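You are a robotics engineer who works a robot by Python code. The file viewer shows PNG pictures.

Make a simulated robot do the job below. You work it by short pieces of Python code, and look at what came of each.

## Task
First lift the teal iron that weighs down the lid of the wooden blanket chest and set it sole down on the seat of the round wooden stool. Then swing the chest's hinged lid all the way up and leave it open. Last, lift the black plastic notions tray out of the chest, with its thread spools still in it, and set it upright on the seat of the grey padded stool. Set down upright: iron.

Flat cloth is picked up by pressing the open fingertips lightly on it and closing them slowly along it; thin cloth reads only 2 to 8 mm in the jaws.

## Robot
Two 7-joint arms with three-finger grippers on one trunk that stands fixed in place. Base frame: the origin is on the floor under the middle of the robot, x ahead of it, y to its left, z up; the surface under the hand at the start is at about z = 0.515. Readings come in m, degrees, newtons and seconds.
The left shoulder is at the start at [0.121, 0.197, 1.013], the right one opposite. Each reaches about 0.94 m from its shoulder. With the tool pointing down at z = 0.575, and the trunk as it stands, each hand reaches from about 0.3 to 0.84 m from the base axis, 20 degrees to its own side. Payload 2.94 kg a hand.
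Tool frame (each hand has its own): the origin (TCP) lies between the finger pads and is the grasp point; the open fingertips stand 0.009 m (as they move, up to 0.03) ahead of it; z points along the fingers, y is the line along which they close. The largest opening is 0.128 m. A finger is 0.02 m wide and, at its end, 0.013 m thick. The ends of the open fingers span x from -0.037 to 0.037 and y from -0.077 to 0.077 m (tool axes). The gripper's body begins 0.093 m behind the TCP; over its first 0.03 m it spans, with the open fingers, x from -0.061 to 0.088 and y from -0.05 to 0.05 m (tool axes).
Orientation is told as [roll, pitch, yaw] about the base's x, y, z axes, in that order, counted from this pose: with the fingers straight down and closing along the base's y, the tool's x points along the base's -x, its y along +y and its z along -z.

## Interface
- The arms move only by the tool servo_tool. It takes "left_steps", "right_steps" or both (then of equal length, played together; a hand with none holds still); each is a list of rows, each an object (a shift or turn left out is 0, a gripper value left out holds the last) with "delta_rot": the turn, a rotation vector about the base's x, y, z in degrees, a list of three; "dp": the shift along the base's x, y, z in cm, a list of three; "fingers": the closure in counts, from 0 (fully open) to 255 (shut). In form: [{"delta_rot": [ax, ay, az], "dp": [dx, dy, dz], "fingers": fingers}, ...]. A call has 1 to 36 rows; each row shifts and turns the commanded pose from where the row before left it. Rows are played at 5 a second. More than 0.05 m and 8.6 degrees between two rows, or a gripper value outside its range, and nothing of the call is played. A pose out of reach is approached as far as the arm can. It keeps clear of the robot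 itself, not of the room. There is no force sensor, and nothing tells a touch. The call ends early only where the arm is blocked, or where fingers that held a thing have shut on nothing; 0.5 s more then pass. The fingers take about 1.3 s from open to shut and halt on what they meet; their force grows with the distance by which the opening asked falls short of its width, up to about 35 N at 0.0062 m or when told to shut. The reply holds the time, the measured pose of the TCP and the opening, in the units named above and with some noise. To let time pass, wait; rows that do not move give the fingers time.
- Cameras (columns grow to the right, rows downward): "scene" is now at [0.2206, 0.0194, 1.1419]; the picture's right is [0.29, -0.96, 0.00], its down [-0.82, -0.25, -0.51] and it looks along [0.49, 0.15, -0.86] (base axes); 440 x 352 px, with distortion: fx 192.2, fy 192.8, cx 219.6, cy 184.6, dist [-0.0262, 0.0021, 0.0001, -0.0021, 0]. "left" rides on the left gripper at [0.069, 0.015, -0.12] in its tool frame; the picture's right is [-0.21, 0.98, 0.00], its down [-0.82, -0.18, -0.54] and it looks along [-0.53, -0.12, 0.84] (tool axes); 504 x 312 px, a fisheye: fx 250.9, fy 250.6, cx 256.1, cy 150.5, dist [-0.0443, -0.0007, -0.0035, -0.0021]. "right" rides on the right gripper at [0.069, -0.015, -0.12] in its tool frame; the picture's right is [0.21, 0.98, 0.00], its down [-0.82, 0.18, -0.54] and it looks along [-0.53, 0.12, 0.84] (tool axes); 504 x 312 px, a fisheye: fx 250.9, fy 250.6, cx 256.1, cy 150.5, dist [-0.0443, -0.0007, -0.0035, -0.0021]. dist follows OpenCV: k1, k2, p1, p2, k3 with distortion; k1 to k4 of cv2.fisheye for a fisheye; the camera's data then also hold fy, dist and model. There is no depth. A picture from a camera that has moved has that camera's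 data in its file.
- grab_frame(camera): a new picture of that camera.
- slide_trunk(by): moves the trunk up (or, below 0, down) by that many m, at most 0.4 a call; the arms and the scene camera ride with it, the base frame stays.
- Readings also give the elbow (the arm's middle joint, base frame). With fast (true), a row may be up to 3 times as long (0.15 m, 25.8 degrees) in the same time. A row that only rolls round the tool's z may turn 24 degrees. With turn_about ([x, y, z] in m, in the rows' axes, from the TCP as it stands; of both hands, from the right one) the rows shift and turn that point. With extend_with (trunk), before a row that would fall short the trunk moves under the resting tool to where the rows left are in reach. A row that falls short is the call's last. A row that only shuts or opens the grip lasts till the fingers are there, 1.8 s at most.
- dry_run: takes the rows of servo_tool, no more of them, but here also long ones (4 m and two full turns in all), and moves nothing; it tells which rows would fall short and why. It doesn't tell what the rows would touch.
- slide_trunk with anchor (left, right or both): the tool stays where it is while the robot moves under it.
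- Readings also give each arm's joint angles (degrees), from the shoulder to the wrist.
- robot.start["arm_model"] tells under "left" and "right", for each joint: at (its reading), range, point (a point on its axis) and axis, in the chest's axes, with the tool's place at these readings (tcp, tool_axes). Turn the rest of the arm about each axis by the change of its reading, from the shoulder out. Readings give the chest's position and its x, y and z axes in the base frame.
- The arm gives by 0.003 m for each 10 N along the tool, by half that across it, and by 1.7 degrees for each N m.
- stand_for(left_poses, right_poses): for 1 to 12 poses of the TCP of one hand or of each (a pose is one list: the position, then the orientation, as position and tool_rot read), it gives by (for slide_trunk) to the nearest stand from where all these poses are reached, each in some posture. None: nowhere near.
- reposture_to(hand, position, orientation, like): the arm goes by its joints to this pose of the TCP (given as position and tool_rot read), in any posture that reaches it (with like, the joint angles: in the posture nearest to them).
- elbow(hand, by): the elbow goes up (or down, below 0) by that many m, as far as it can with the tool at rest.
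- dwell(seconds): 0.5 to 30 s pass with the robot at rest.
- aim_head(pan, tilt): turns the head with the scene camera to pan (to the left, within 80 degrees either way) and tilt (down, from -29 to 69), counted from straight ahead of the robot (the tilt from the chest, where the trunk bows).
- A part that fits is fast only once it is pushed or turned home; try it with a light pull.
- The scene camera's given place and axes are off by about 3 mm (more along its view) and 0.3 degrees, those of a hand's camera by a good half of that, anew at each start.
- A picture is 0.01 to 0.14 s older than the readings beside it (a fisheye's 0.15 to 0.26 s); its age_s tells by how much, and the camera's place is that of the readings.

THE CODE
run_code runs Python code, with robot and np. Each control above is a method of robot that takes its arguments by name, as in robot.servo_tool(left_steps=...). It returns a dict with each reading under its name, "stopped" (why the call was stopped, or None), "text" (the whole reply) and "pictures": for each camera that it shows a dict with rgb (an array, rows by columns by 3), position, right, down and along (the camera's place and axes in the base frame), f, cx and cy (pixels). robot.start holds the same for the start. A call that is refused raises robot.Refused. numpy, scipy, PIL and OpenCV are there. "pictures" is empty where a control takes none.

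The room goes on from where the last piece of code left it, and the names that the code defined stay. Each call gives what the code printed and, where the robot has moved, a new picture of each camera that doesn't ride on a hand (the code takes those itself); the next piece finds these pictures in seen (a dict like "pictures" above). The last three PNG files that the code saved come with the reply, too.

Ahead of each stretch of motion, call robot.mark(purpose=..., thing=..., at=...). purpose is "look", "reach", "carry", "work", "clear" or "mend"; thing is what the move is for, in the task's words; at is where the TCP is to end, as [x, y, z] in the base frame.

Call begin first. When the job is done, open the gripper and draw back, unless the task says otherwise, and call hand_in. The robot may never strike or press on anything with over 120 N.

Request:
begin()

```text
The code runs in /workdir/runs/start0.
t: 0.0
left_position: [0.5068, 0.4734, 1.044]
left_tool_rot: [0.0, 0.0, 0.0]
left_width: 0.1282
left_joint angles: [47.2, 110.7, 17.6, 88.4, 108.0, -114.9, 16.6]
left_elbow: [0.2063, 0.5313, 1.1327]
right_position: [0.5591, -0.0688, 1.1112]
right_tool_rot: [0.0, 0.0, 0.0]
right_width: 0.1284
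right_joint angles: [148.0, 61.8, -65.4, 90.9, -64.4, 115.2, -109.9]
right_elbow: [0.4306, -0.3414, 1.1913]
trunk travel left (down, up): [-0.23, 0.317]
chest position: [0.0882, -0.0, 1.0299]
chest axes: [[0.7873, -0.0002, -0.6166], [0.0002, 1.0, 0.0], [0.6166, -0.0001, 0.7873]]
head pan, tilt: [16.7, 59.2]
at 0 s; pictures: scene
```

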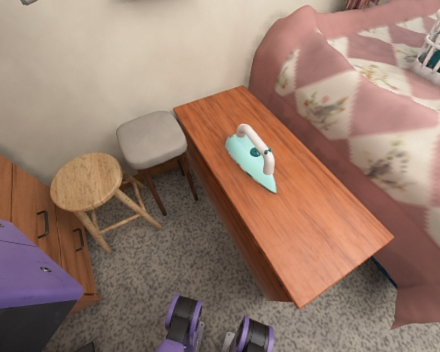

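```python
from PIL import Image
import cv2, json
print(robot.start.keys())
print({k:v for k,v in robot.start.items() if k not in('pictures',)})
def save(p,name,s=3):
    im=Image.fromarray(p['rgb']); im=im.resize((im.width*s,im.height*s),Image.LANCZOS); im.save(name)
P={}
for c in ['scene','left','right']:
    r=robot.grab_frame(camera=c)
    P[c]=r['pictures'][c]
    print(c,{k:v for k,v in P[c].items() if k!='rgb'})
    save(P[c],c+'0.png',3)
```

```text
dict_keys(['stopped', 'text', 't', 'left_position', 'left_tool_rot', 'left_width', 'left_joint angles', 'left_elbow', 'right_position', 'right_tool_rot', 'right_width', 'right_joint angles', 'right_elbow', 'trunk travel left (down, up)', 'chest position', 'chest axes', 'head pan, tilt', 'pictures', 'arm_model'])
{'stopped': None, 'text': 't: 0.0\nleft_position: [0.5068, 0.4734, 1.044]\nleft_tool_rot: [0.0, 0.0, 0.0]\nleft_width: 0.1282\nleft_joint angles: [47.2, 110.7, 17.6, 88.4, 108.0, -114.9, 16.6]\nleft_elbow: [0.2063, 0.5313, 1.1327]\nright_position: [0.5591, -0.0688, 1.1112]\nright_tool_rot: [0.0, 0.0, 0.0]\nright_width: 0.1284\nright_joint angles: [148.0, 61.8, -65.4, 90.9, -64.4, 115.2, -109.9]\nright_elbow: [0.4306, -0.3414, 1.1913]\ntrunk travel left (down, up): [-0.23, 0.317]\nchest position: [0.0882, -0.0, 1.0299]\nchest axes: [[0.7873, -0.0002, -0.6166], [0.0002, 1.0, 0.0], [0.6166, -0.0001, 0.7873]]\nhead pan, tilt: [16.7, 59.2]', 't': 0.0, 'left_position': [0.5068, 0.4734, 1.044], 'left_tool_rot': [0.0, 0.0, 0.0], 'left_width': 0.1282, 'left_joint angles': [47.2, 110.7, 17.6, 88.4, 108.0, -114.9, 16.6], 'left_elbow': [0.2063, 0.5313, 1.1327], 'right_position': [0.5591, -0.0688, 1.1112], 'right_tool_rot': [0.0, 0.0, 0.0], 'right_width': 0.1284, 'right_joint angles': [148.0, 61.8, -65.4, 90.9, -64.4, 115.2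, -109.9], 'right_elbow': [0.4306, -0.3414, 1.1913], 'trunk travel left (down, up)': [-0.23, 0.317], 'chest position': [0.0882, -0.0, 1.0299], 'chest axes': [[0.7873, -0.0002, -0.6166], [0.0002, 1.0, 0.0], [0.6166, -0.0001, 0.7873]], 'head pan, tilt': [16.7, 59.2], 'arm_model': {'left': {'at': [47.23, 110.69, 17.61, 88.42, 107.97, -114.93, 16.63], 'range': [[-66.0, 170.0], [-23.0, 147.0], [-147.0, 147.0], [2.0, 144.0], [-164.0, 164.0], [-115.0, 115.0], [-172.0, 172.0]], 'point': [[0.02, 0.1256, 0.0], [0.0358, 0.1965, 0.0066], [0.0309, 0.2993, 0.0432], [0.0328, 0.5302, 0.1553], [0.0766, 0.5321, 0.2583], [0.1736, 0.4729, 0.4566], [0.2075, 0.4729, 0.4133]], 'axis': [[0.0, -0.9553, -0.2955], [0.6791, -0.2169, 0.7012], [0.0449, -0.9413, -0.3346], [0.9038, 0.1809, -0.3878], [-0.4242, 0.259, -0.8678], [-0.225, -0.9583, -0.1761], [-0.6166, 0.0001, 0.7873]], 'slides': [False, False, False, False, False, False, False], 'tcp': [0.3203, 0.4729, 0.2692], 'tool_axes': [[-0.7873, -0.0006, -0.6166], [-0.0004, 1.0, -0.0004], [0.6166, -0.0001, -0.7873]]}, 'right': {'at': [147.99, 61.82, -65.42, 90.87, -64.45, 115.16, -109.92], 'range': [[-66.0, 170.0], [-23.0, 147.0], [-147.0, 147.0], [2.0, 144.0], [-164.0, 164.0], [-115.0, 115.0], [-172.0, 172.0]], 'point': [[0.02, -0.1256, 0.0], [0.0314, -0.1868, 0.0381], [0.0726, -0.2406, 0.1237], [0.1683, -0.3398, 0.3403], [0.178, -0.2633, 0.4215], [0.1734, -0.0689, 0.5414], [0.2074, -0.0689, 0.4982]], 'axis': [[0.0, -0.9553, 0.2955], [0.848, -0.1566, -0.5064], [0.3772, -0.4928, 0.7841], [-0.926, -0.2136, 0.3112], [-0.0199, 0.8509, 0.5249], [-0.7395, 0.3408, -0.5805], [0.6174, 0.0, -0.7866]], 'slides': [False, False, False, False, False, False, False], 'tcp': [0.3204, -0.0689, 0.3542], 'tool_axes': [[-0.7866, 0.0001, -0.6174], [0.0, 1.0, 0.0001], [0.6174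, 0.0, -0.7866]]}}}
scene {'position': array([0.2206, 0.0194, 1.1419]), 'right': array([ 0.2873, -0.9578,  0.    ]), 'down': array([-0.8231, -0.2469, -0.5114]), 'along': array([ 0.4898,  0.1469, -0.8594]), 'f': 192.2, 'cx': 219.6, 'cy': 184.6, 'fy': 192.8, 'dist': array([-0.0262,  0.0021,  0.0001, -0.0021,  0.    ]), 'model': 'radial', 'age_s': 0.021}
left {'position': array([0.4388, 0.4898, 1.1642]), 'right': array([ 0.2144,  0.9768, -0.0015]), 'down': array([ 0.8216, -0.1795,  0.5409]), 'along': array([ 0.5281, -0.1172, -0.8411]), 'f': 250.9, 'cx': 256.1, 'cy': 150.5, 'fy': 250.6, 'dist': array([-0.0443, -0.0007, -0.0035, -0.0021]), 'model': 'fisheye', 'age_s': 0.242}
right {'position': array([ 0.4899, -0.0853,  1.2309]), 'right': array([-2.164e-01,  9.763e-01, -2.000e-04]), 'down': array([0.8206, 0.182 , 0.5418]), 'along': array([ 0.529 ,  0.1171, -0.8405]), 'f': 250.9, 'cx': 256.1, 'cy': 150.5, 'fy': 250.6, 'dist': array([-0.0443, -0.0007, -0.0035, -0.0021]), 'model': 'fisheye', 'age_s': 0.235}
at 0 s; pictures: scene0.png, left0.png, right0.png
```

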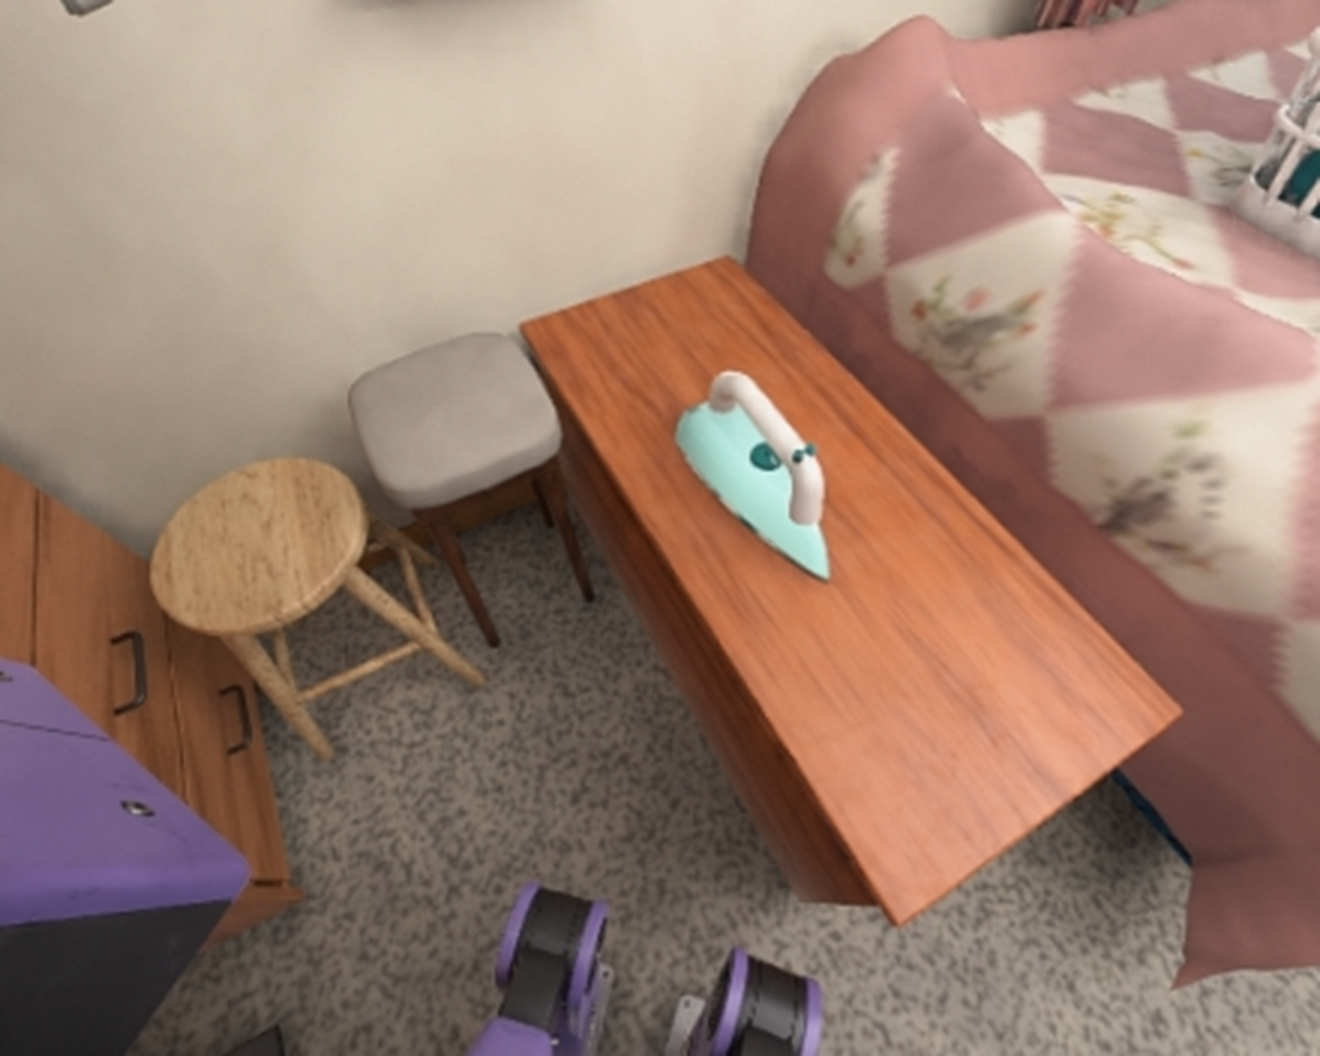

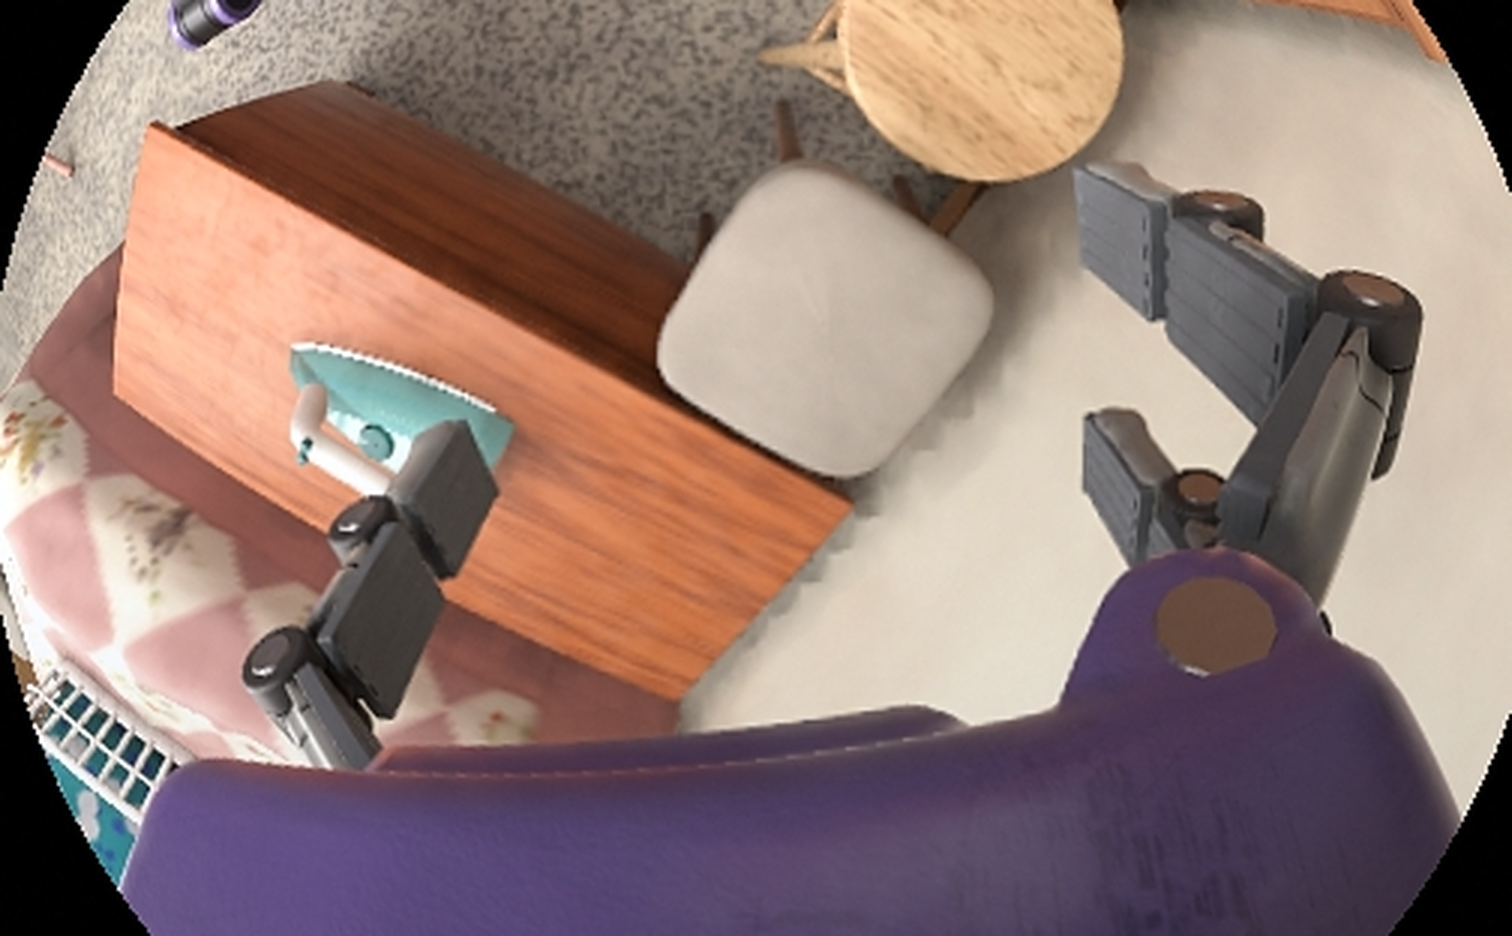

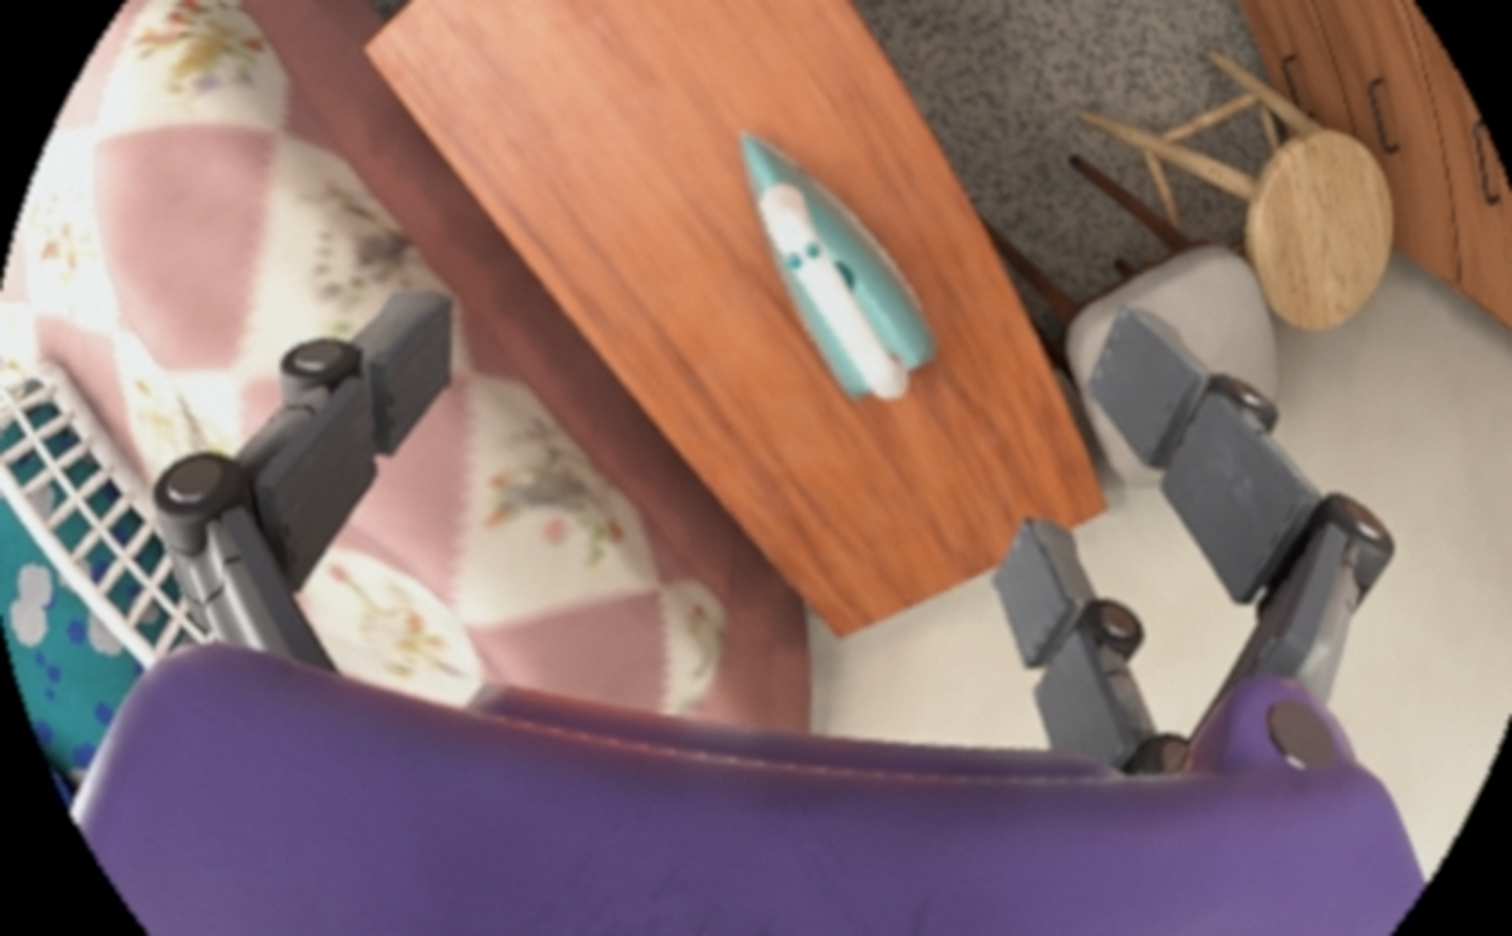

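```python
from scipy.spatial.transform import Rotation as Rot
from scipy.optimize import least_squares
np.set_printoptions(precision=4,suppress=True,linewidth=150)
def KD(p):
    return np.array([[p['f'],0,p['cx']],[0,p['fy'],p['cy']],[0,0,1.]]),np.array(p['dist'],float)
def Rc(p): return np.array([p['right'],p['down'],p['along']]).T
def ray(p,uv,s=1):
    uv=(np.array(uv,float)+0.5)/s-0.5
    K,D=KD(p)
    if p['model']=='fisheye': n=cv2.fisheye.undistortPoints(uv.reshape(1,1,2),K,D)[0,0]
    else: n=cv2.undistortPoints(uv.reshape(1,1,2),K,D)[0,0]
    d=Rc(p)@np.array([n[0],n[1],1]); return np.array(p['position']),d/np.linalg.norm(d)
def proj(p,X,s=1):
    X=np.atleast_2d(np.array(X,float)); c=(X-np.array(p['position']))@Rc(p)
    K,D=KD(p)
    if p['model']=='fisheye':
        r=np.hypot(c[:,0],c[:,1]); th=np.arctan2(r,c[:,2]); td=th*(1+D[0]*th**2+D[1]*th**4+D[2]*th**6+D[3]*th**8)
        uv=np.stack([K[0,0]*td*c[:,0]/np.maximum(r,1e-9)+K[0,2],K[1,1]*td*c[:,1]/np.maximum(r,1e-9)+K[1,2]],1)
    else: uv=cv2.projectPoints(c.reshape(-1,1,3),np.zeros(3),np.zeros(3),K,D)[0].reshape(-1,2)
    return (uv+0.5)*s-0.5
def onz(p,uv,z,s=1):
    o,d=ray(p,uv,s); return o+d*(z-o[2])/d[2]
def tri(obs,s=3):
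    A=np.zeros((3,3));b=np.zeros(3);rs=[]
    for p,uv in obs:
        o,d=ray(p,uv,s);M=np.eye(3)-np.outer(d,d);A+=M;b+=M@o;rs.append((o,M))
    X=np.linalg.solve(A,b); return X,np.array([np.linalg.norm(M@(X-o)) for o,M in rs])
S,L,R=P['scene'],P['left'],P['right']
print('far-left',tri([(S,(520,326)),(L,(853,508)),(R,(1107,509))]))
print('far-right',tri([(S,(730,256)),(L,(679,704)),(R,(841,637))]))
print('near-right',tri([(S,(1183,711)),(L,(113,393)),(R,(365,49))]))
print('near-left',tri([(S,(899,925)),(L,(149,123))]))
print('iron tip',tri([(S,(829,580)),(L,(293,348)),(R,(744,132))]))
print('button',tri([(S,(798,456)),(L,(308,443)),(R,(813,250))]))
print('button2',tri([(S,(811,450)),(L,(301,457)),(R,(795,261))]))
print('dial',tri([(S,(765,456)),(L,(376,439))]))
print('leg round',tri([(S,(482,684)),(L,(762,57)),(R,(1080,117))]))
print('leg grey',tri([(S,(494,643)),(L,(782,102)),(R,(1073,159))]))
def crop(p,name,box,s=8,pts=None):
    im=Image.fromarray(p['rgb']).crop(box); im=im.resize((im.width*s,im.height*s),Image.BICUBIC)
    if pts is not None:
        a=np.array(im)
        for uv in proj(p,pts):
            q=(uv-np.array(box[:2])+0.5)*s-0.5
            if np.all(np.abs(q)<1e4): cv2.circle(a,(int(round(q[0])),int(round(q[1]))),2,(255,0,255),-1)
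        im=Image.fromarray(a)
    im.save(name)
crop(S,'a.png',(210,110,300,205),10)
crop(L,'b.png',(85,100,185,180),10)
crop(R,'c.png',(230,35,330,145),10)
```

```text
far-left (array([0.9374, 0.4728, 0.5099]), array([0.0056, 0.0018, 0.0061]))
far-right (array([1.2292, 0.1842, 0.5104]), array([0.0042, 0.0024, 0.0065]))
near-right (array([ 0.5532, -0.4959,  0.509 ]), array([0.0021, 0.0018, 0.0013]))
near-left (array([ 0.2603, -0.2046,  0.5032]), array([0.0009, 0.0009]))
iron tip (array([ 0.5965, -0.0844,  0.5219]), array([0.0026, 0.0012, 0.0029]))
button (array([ 0.6605, -0.0087,  0.6505]), array([0.0047, 0.003 , 0.0036]))
button2 (array([ 0.6704, -0.0213,  0.6553]), array([0.004 , 0.0025, 0.0032]))
dial (array([0.6994, 0.0303, 0.5966]), array([0.0032, 0.0032]))
leg round (array([ 0.4811,  0.47  , -0.0157]), array([0.0098, 0.0026, 0.0078]))
leg grey (array([ 0.562 ,  0.4813, -0.0083]), array([0.0098, 0.0038, 0.0097]))
at 0 s; pictures: a.png, b.png, c.png
```

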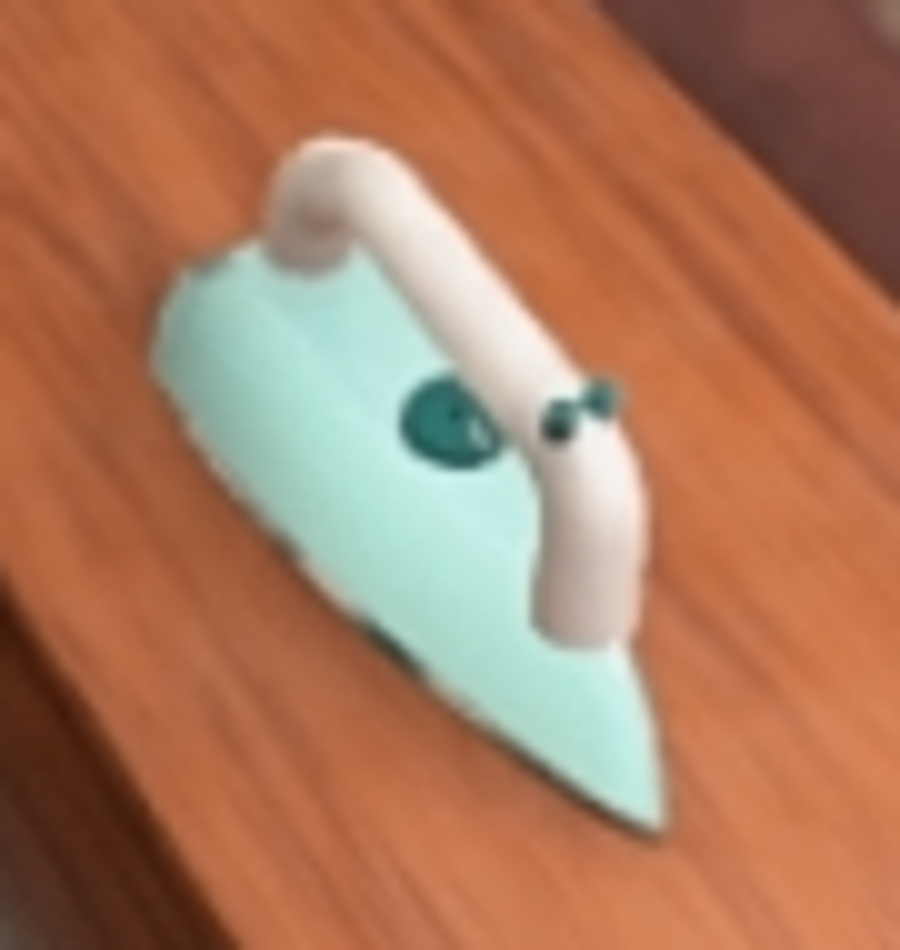

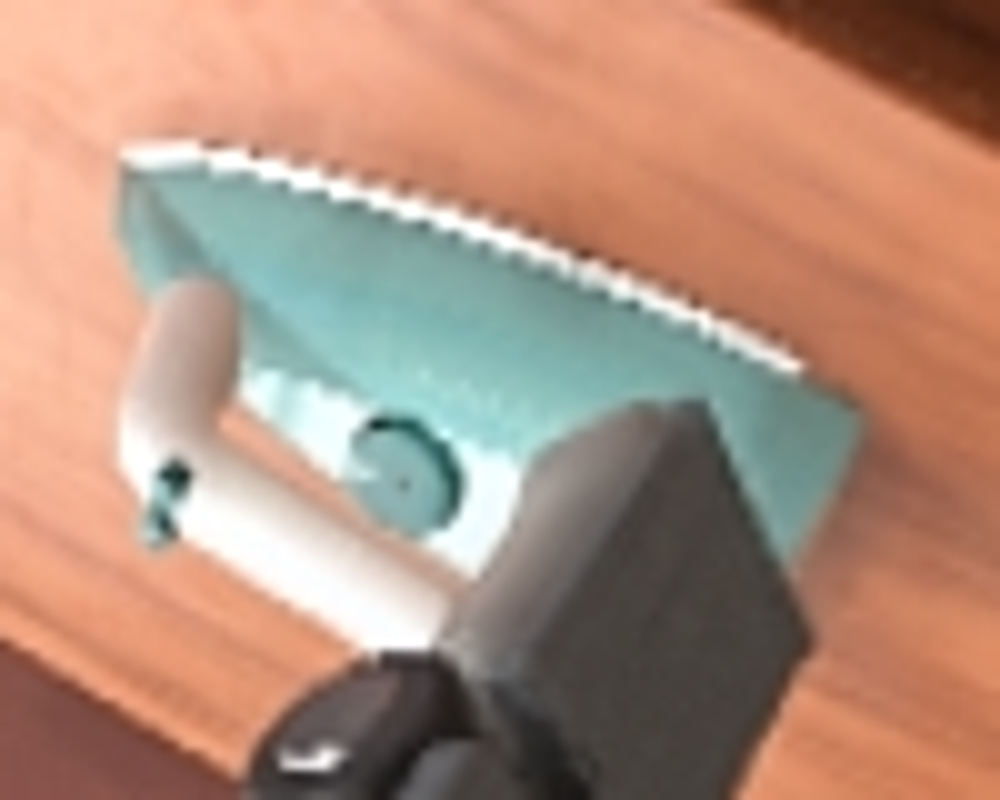

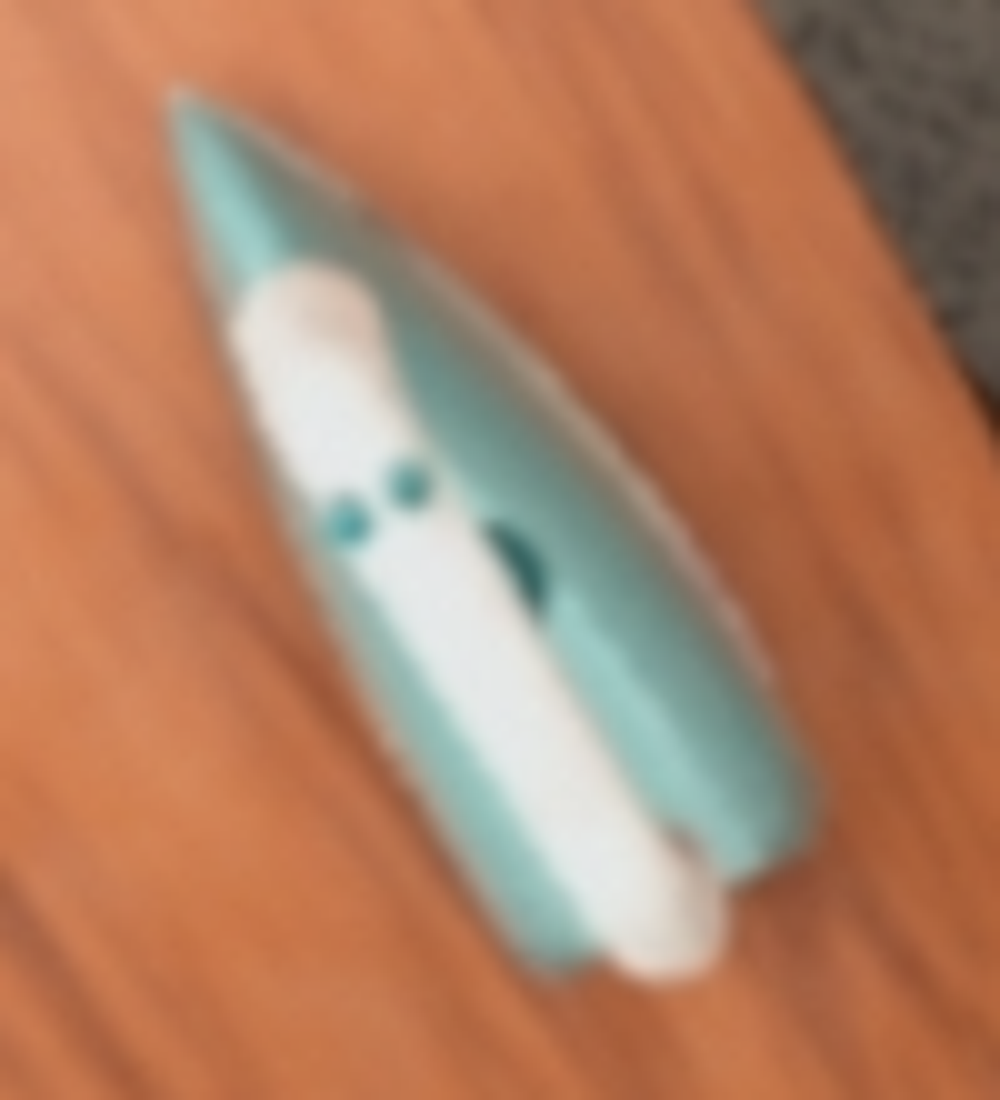

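```python
def avg(c,n=6):
    fs=[robot.grab_frame(camera=c)['pictures'][c] for i in range(n)]
    p=dict(fs[-1]); p['rgb']=np.mean([f['rgb'].astype(float) for f in fs],0).round().astype(np.uint8)
    for k in ['position','right','down','along']: p[k]=np.mean([f[k] for f in fs],0)
    return p
S0,L0,R0=avg('scene'),avg('left'),avg('right')
for p in (S0,L0,R0): print(p['position'],p['along'])
crop(S0,'a.png',(40,95,210,265),7)
crop(L0,'b.png',(200,0,390,180),7)
crop(L0,'c.png',(30,15,170,125),9)
```

```text
[0.2206 0.0194 1.1419] [ 0.4898  0.1469 -0.8594]
[0.4388 0.4898 1.1642] [ 0.5281 -0.1172 -0.8411]
[ 0.4899 -0.0853  1.2309] [ 0.529   0.1171 -0.8405]
at 0 s; pictures: a.png, b.png, c.png
```

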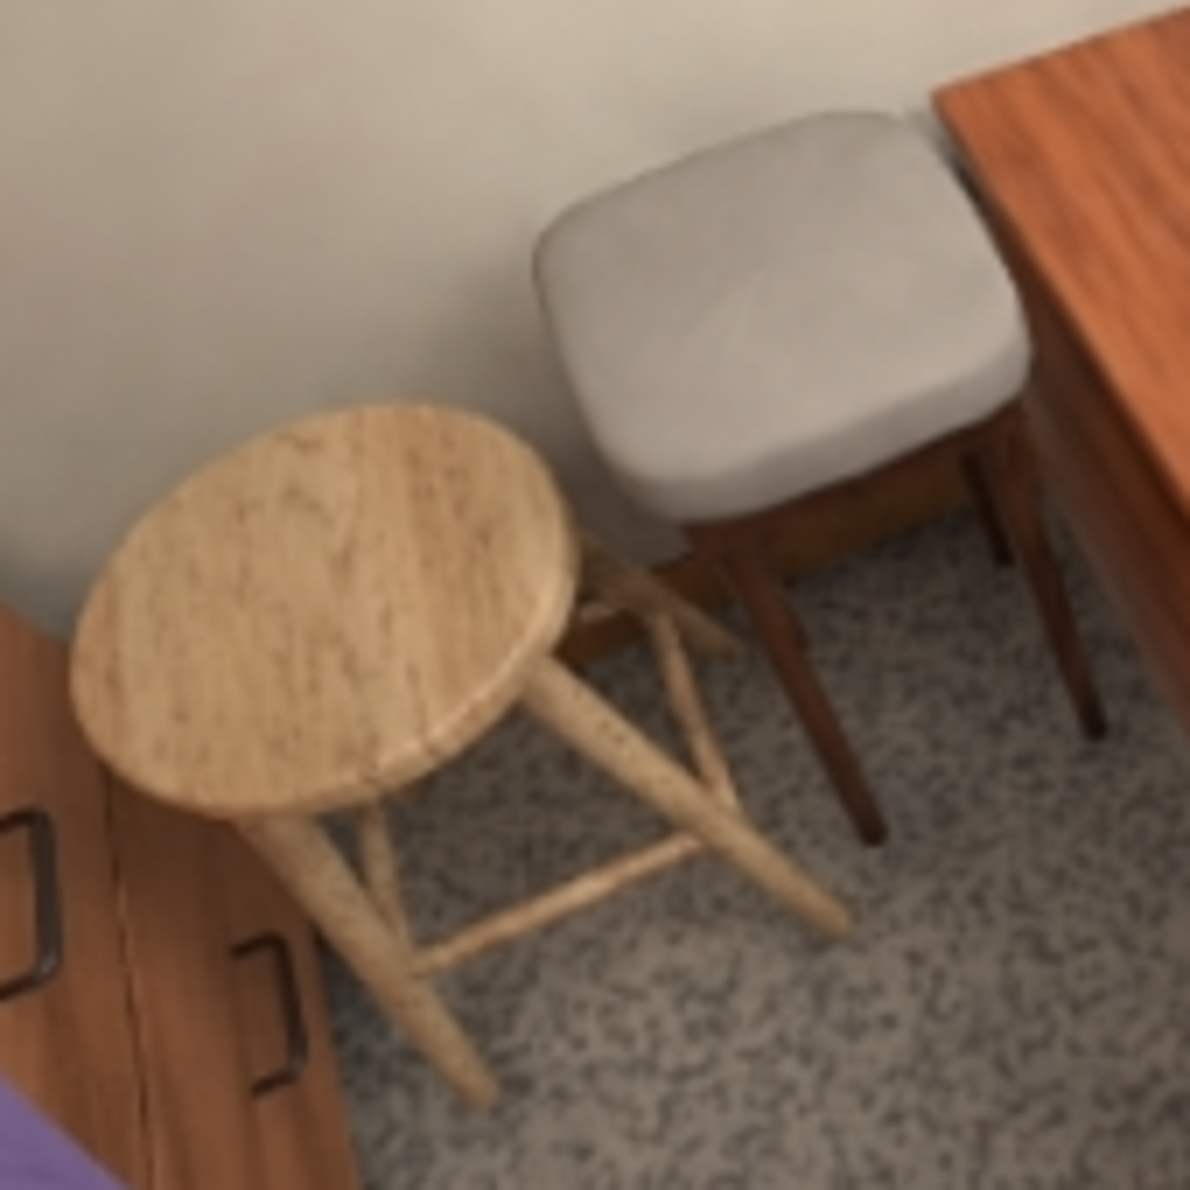

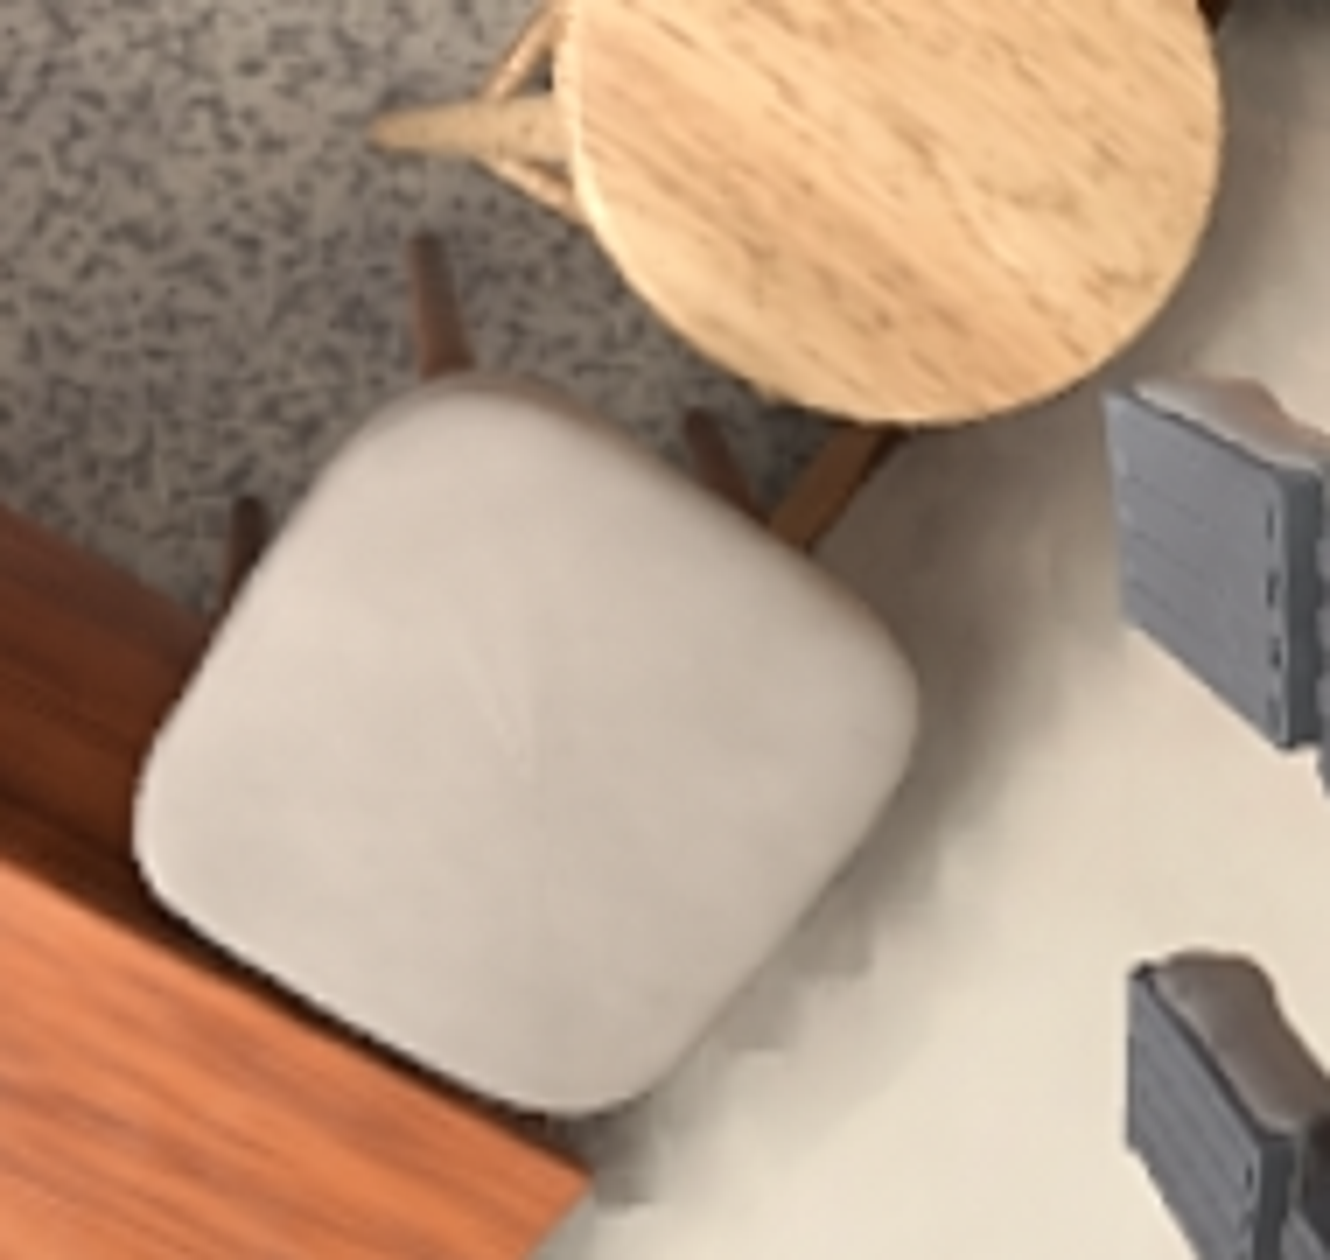

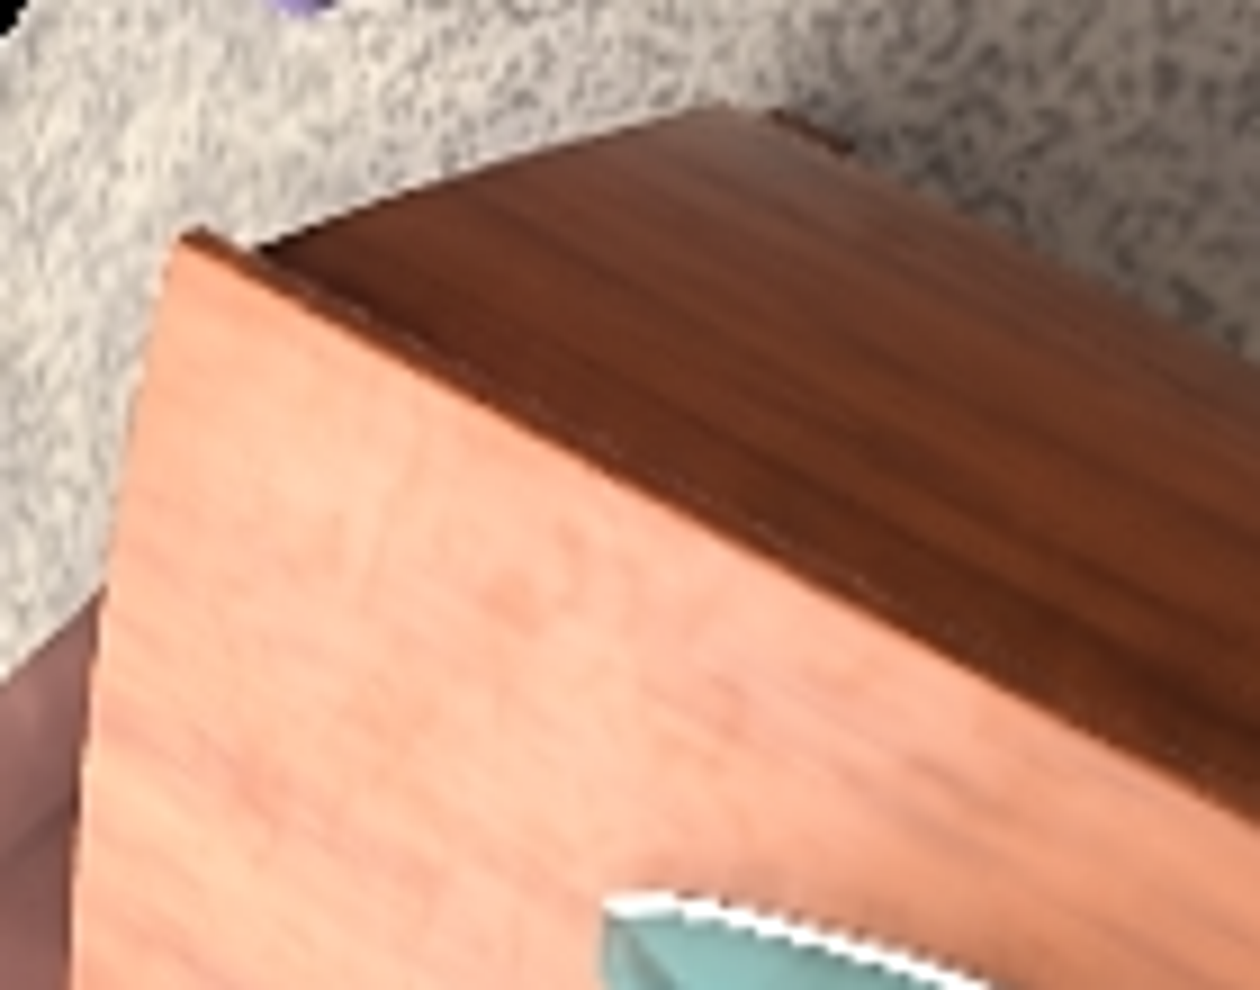

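```python
def tiles(items,name,h=14,s=16,cols=3,gam=1.0):
    ims=[]
    for p,(u,v) in items:
        u,v=int(u),int(v)
        im=Image.fromarray(p['rgb']).crop((u-h,v-h,u+h,v+h)).resize((2*h*s,2*h*s),Image.BICUBIC)
        a=(255*(np.array(im)/255.)**gam).astype(np.uint8)
        for k in range(u-h,u+h):
            if k%5==0:
                x=int((k-(u-h)+0.5)*s); cv2.line(a,(x,0),(x,8),(255,255,0),1); cv2.putText(a,str(k),(x-12,20),0,0.4,(255,255,0),1)
                for m in range(v-h,v+h):
                    if m%5==0:
                        y=int((m-(v-h)+0.5)*s); cv2.circle(a,(x,y),1,(0,255,255),-1)
        for m in range(v-h,v+h):
            if m%5==0:
                y=int((m-(v-h)+0.5)*s); cv2.line(a,(0,y),(8,y),(255,255,0),1); cv2.putText(a,str(m),(10,y+4),0,0.4,(255,255,0),1)
        ims.append(a)
    while len(ims)%cols: ims.append(np.zeros_like(ims[0]))
    Image.fromarray(np.vstack([np.hstack(ims[i:i+cols]) for i in range(0,len(ims),cols)])).save(name)
tiles([(S0,(173,108)),(S0,(243,85)),(S0,(390,240)),(S0,(295,303)),(S0,(270,297)),(S0,(370,260))],'a.png',gam=0.7)
tiles([(L0,(284,169)),(L0,(226,234)),(L0,(38,131)),(L0,(54,42)),(L0,(114,28))],'b.png',gam=0.7)
tiles([(R0,(369,169)),(R0,(280,212)),(R0,(122,16))],'c.png',gam=0.7)
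```

```text
at 0 s; pictures: a.png, b.png, c.png
```

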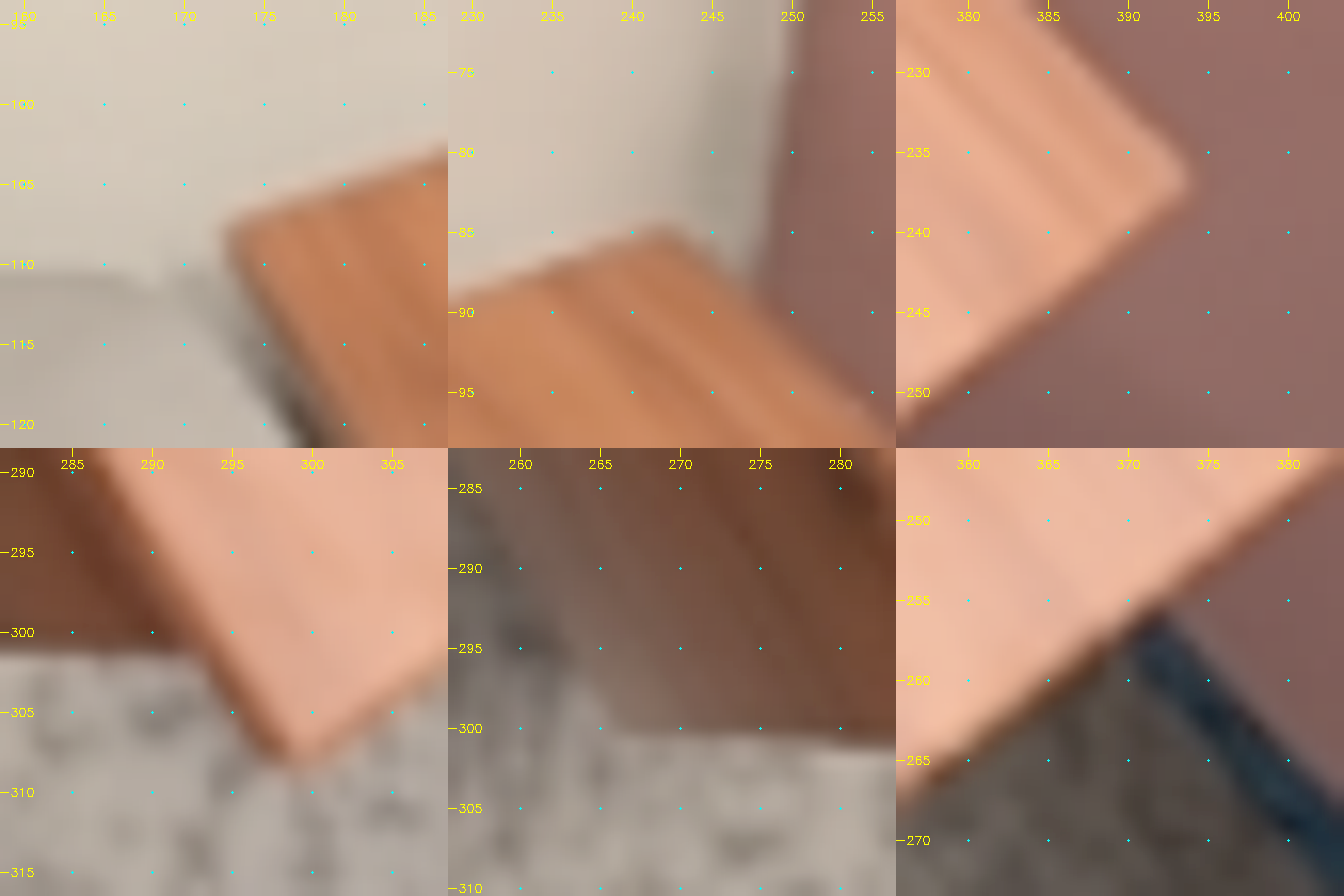

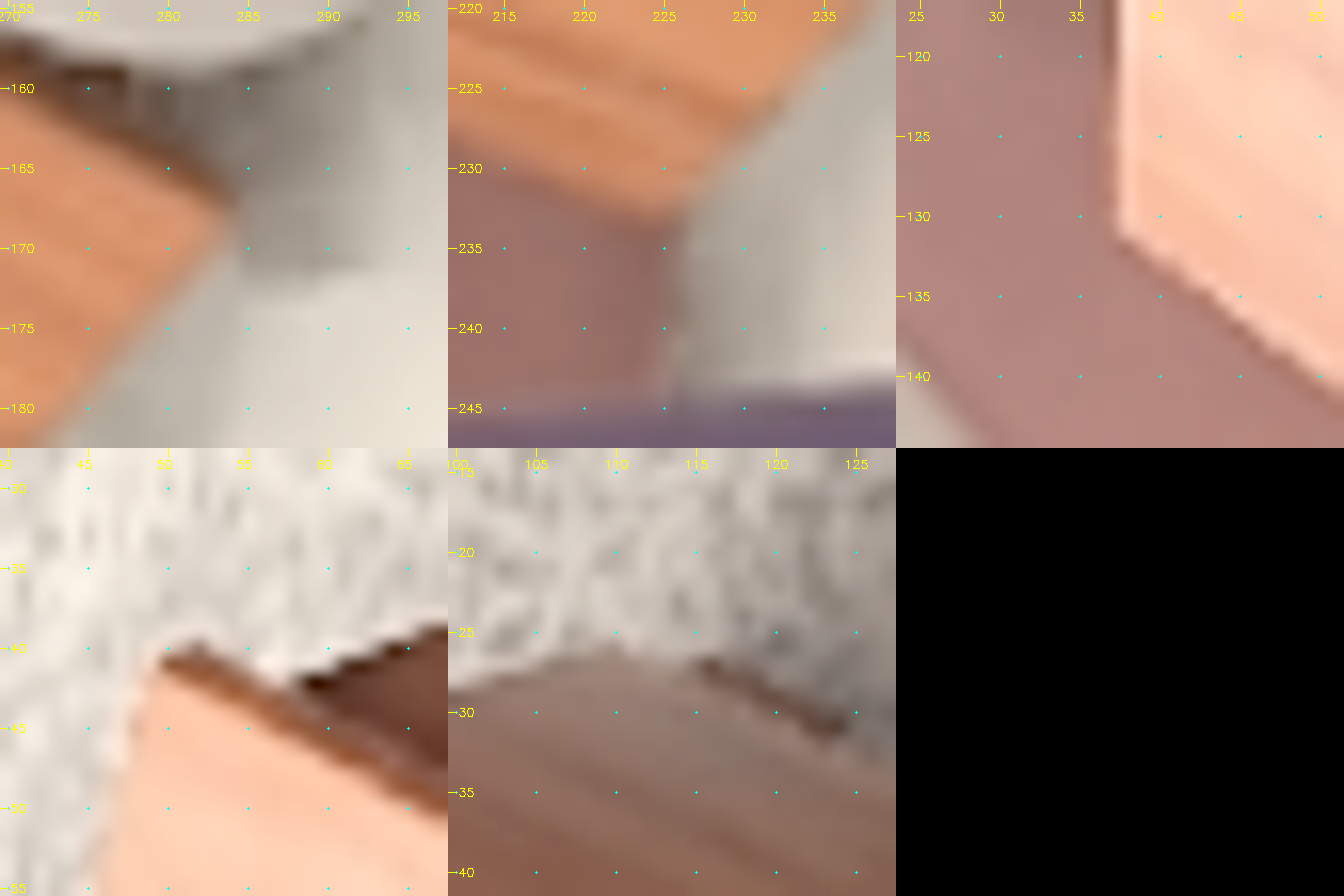

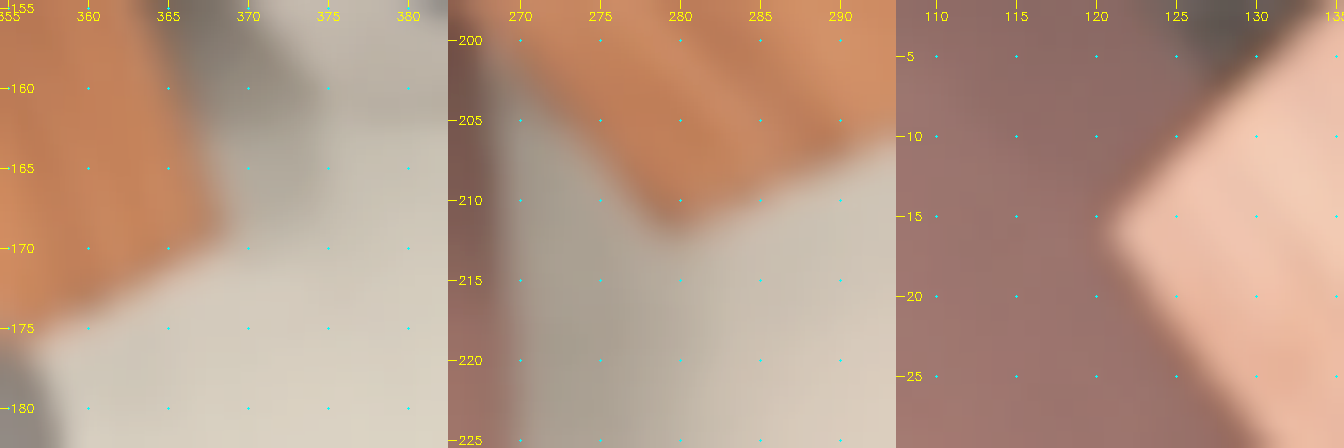

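```python
def corr(p,c):
    q=dict(p); R0_=Rc(p); Rn=R0_@Rot.from_rotvec(np.radians(c[:3])).as_matrix()
    q['right'],q['down'],q['along']=Rn.T; q['position']=np.array(p['position'])+R0_@(np.array(c[3:])/1000); return q
cobs={'B':[(0,(172.6,107.6)),(1,(284.1,168.4)),(2,(369.2,169.4))],
'C':[(0,(242.4,84.4)),(1,(225.0,234.3)),(2,(279.6,212.3))],
'D':[(0,(394.5,236.6)),(1,(37.1,131.0)),(2,(120.6,15.8))],
'A':[(0,(299.5,308.3)),(1,(49.3,41.2))]}
def t3(u,v): return ((u+.5)/3-.5,(v+.5)/3-.5)
def tc(box,s,u,v): return (box[0]+(u+.5)/s-.5,box[1]+(v+.5)/s-.5)
free=[[(0,tc((210,110),10,662,835)),(1,tc((85,100),10,122,165)),(2,tc((230,35),10,178,88))],
[(0,tc((210,110),10,562,417)),(1,tc((85,100),10,168,487)),(2,tc((230,35),10,410,484))],
[(0,tc((210,110),10,604,396)),(1,tc((85,100),10,155,530)),(2,tc((230,35),10,347,521))],
[(0,tc((40,95),7,875,840)),(1,tc((200,0),7,424,240)),(2,t3(1074,160))],
[(0,tc((40,95),7,843,928)),(1,tc((200,0),7,375,132)),(2,t3(1081,117))],
[(0,tc((40,95),7,1095,735)),(1,tc((200,0),7,247,502))]]
def rect(x):
    ax,ay,z,th,Ln,W=x; u=np.array([np.cos(th),np.sin(th),0]); v=np.array([np.sin(th),-np.cos(th),0]); A=np.array([ax,ay,z])
    return {'A':A,'B':A+Ln*u,'C':A+Ln*u+W*v,'D':A+W*v}
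base=[S0,L0,R0]
def res(x):
    cams=[corr(base[i],x[6*i:6*i+6]) for i in range(3)]
    r=[]
    for i,sg in enumerate([1,.6,.6]):
        r+=list(x[6*i:6*i+3]/(0.3*sg))+list(x[6*i+3:6*i+6]/(np.array([3,3,5])*sg))
    C=rect(x[18:24]); r.append((x[20]-0.515)/0.004)
    for k in cobs:
        for i,uv in cobs[k]: r+=list((proj(cams[i],C[k])[0]-uv)/0.35)
    for j,f in enumerate(free):
        X=x[24+3*j:27+3*j]
        for i,uv in f: r+=list((proj(cams[i],X)[0]-uv)/0.6)
        if j>=3: r.append(X[2]/0.006)
    return np.array(r)
x0=np.r_[np.zeros(18),0.26,-0.205,0.512,np.pi/4,0.958,0.41,np.concatenate([tri([(base[i],uv) for i,uv in f],1)[0] for f in free])]
sol=least_squares(res,x0,x_scale='jac'); x=sol.x
print(x[:18].reshape(3,6)); print(x[18:24],np.degrees(x[21])); print(x[24:].reshape(-1,3)); print(sol.cost, np.abs(sol.fun).max())
CC={'scene':x[:6],'left':x[6:12],'right':x[12:18]}
S1,L1,R1=[corr(base[i],x[6*i:6*i+6]) for i in range(3)]
LID=rect(x[18:24]);print(LID)
th=x[21];U=np.array([np.cos(th),np.sin(th),0]);V=np.array([np.sin(th),-np.cos(th),0]);Z=np.array([0,0,1.]);A0=LID['A']*[1,1,0]
def toC(X): X=np.array(X)-A0; return np.stack([X@U,X@V,X@Z],-1)
def frC(u,v,z): return A0+u*U+v*V+z*Z
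# body lower corner
X,e=tri([(S1,(266,300.2)),(L1,(109.7,25.8))],1);print('body low corner',toC(X),e)
# vertical edge of the body from two planes
def vline(obs):
    A=[];b=[]
    for p,uv in obs:
        o,d=ray(p,uv);n=np.array([-d[1],d[0]]);n/=np.linalg.norm(n);A.append(n);b.append(n@o[:2])
    return np.r_[np.linalg.lstsq(np.array(A),np.array(b),rcond=None)[0],0]
print('body edge',toC(vline([(S1,(292,301.4)),(L1,(58,41.9))])),toC(vline([(S1,(280,301)),(L1,(66,38.7))])))
print('lid edge',toC(vline([(S1,(299.5,308.3)),(L1,(49.3,41.2))])))
for t in [0.012,0.015,0.018,0.02,0.025]: print(t,proj(L1,LID['A']-t*Z),proj(S1,LID['A']-t*Z))
print(proj(L1,LID['A']),proj(S1,LID['A']))
```

```text
[[-0.1446  0.1493  0.0861  1.4657  2.1447  6.3921]
 [ 0.1102 -0.0918 -0.0577 -0.3043  0.3659 -1.1889]
 [-0.0064  0.2167  0.1096  0.851   0.6846 -1.6215]]
[ 0.2594 -0.2026  0.5127  0.7862  0.9537  0.4113] 45.04843431586669
[[ 0.5927 -0.0838  0.5268]
 [ 0.6572 -0.0094  0.6551]
 [ 0.6691 -0.0218  0.6563]
 [ 0.5584  0.4782 -0.0011]
 [ 0.4776  0.4655  0.0014]
 [ 0.7095  0.3232  0.0014]]
12.556989190743835 1.8894555583088393
{'A': array([ 0.2594, -0.2026,  0.5127]), 'B': array([0.9332, 0.4723, 0.5127]), 'C': array([1.2243, 0.1817, 0.5127]), 'D': array([ 0.5505, -0.4932,  0.5127])}
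body low corner [0.0125 0.0101 0.0692] [0.0002 0.0002]
body edge [0.0114 0.0119 0.    ] [0.0116 0.0105 0.    ]
lid edge [-0.001   0.0015  0.    ]
0.012 [[50.691 40.46 ]] [[297.9715 308.155 ]]
0.015 [[51.2002 40.2663]] [[297.5959 308.1073]]
0.018 [[51.7078 40.0741]] [[297.2239 308.06  ]]
0.02 [[52.0453 39.9468]] [[296.9779 308.0287]]
0.025 [[52.8861 39.6312]] [[296.3694 307.9514]]
[[48.6387 41.2495]] [[299.5102 308.3502]]
at 0 s; pictures: none, as the robot has not moved
```

```python
def rectify(p,o,e1,e2,n1,n2,res_,gam=1,gain=1):
    a,b=np.meshgrid(np.arange(n1),np.arange(n2))
    X=np.array(o)+a.reshape(-1,1)*res_*np.array(e1)+b.reshape(-1,1)*res_*np.array(e2)
    uv=proj(p,X).reshape(n2,n1,2).astype(np.float32)
    im=cv2.remap(p['rgb'],uv[...,0],uv[...,1],cv2.INTER_CUBIC)
    return (255*np.clip(gain*im/255.,0,1)**gam).astype(np.uint8)
a=rectify(L1,frC(1.0,0.011,0.6),-U,-Z,1100,600,0.001,0.6,1.5)
b=rectify(S1,frC(1.0,0.011,0.6),-U,-Z,1100,600,0.001,0.6,1.5)
Image.fromarray(np.vstack([a,b])).save('a.png')
q=dict(L0);q['rgb']=(255*np.clip(1.6*L0['rgb']/255.,0,1)**0.6).astype(np.uint8);crop(q,'b.png',(110,55,240,145),10)
q=dict(S0);q['rgb']=(255*np.clip(1.6*S0['rgb']/255.,0,1)**0.6).astype(np.uint8);crop(q,'c.png',(170,130,290,280),8)
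```

```text
at 0 s; pictures: a.png, b.png, c.png
```

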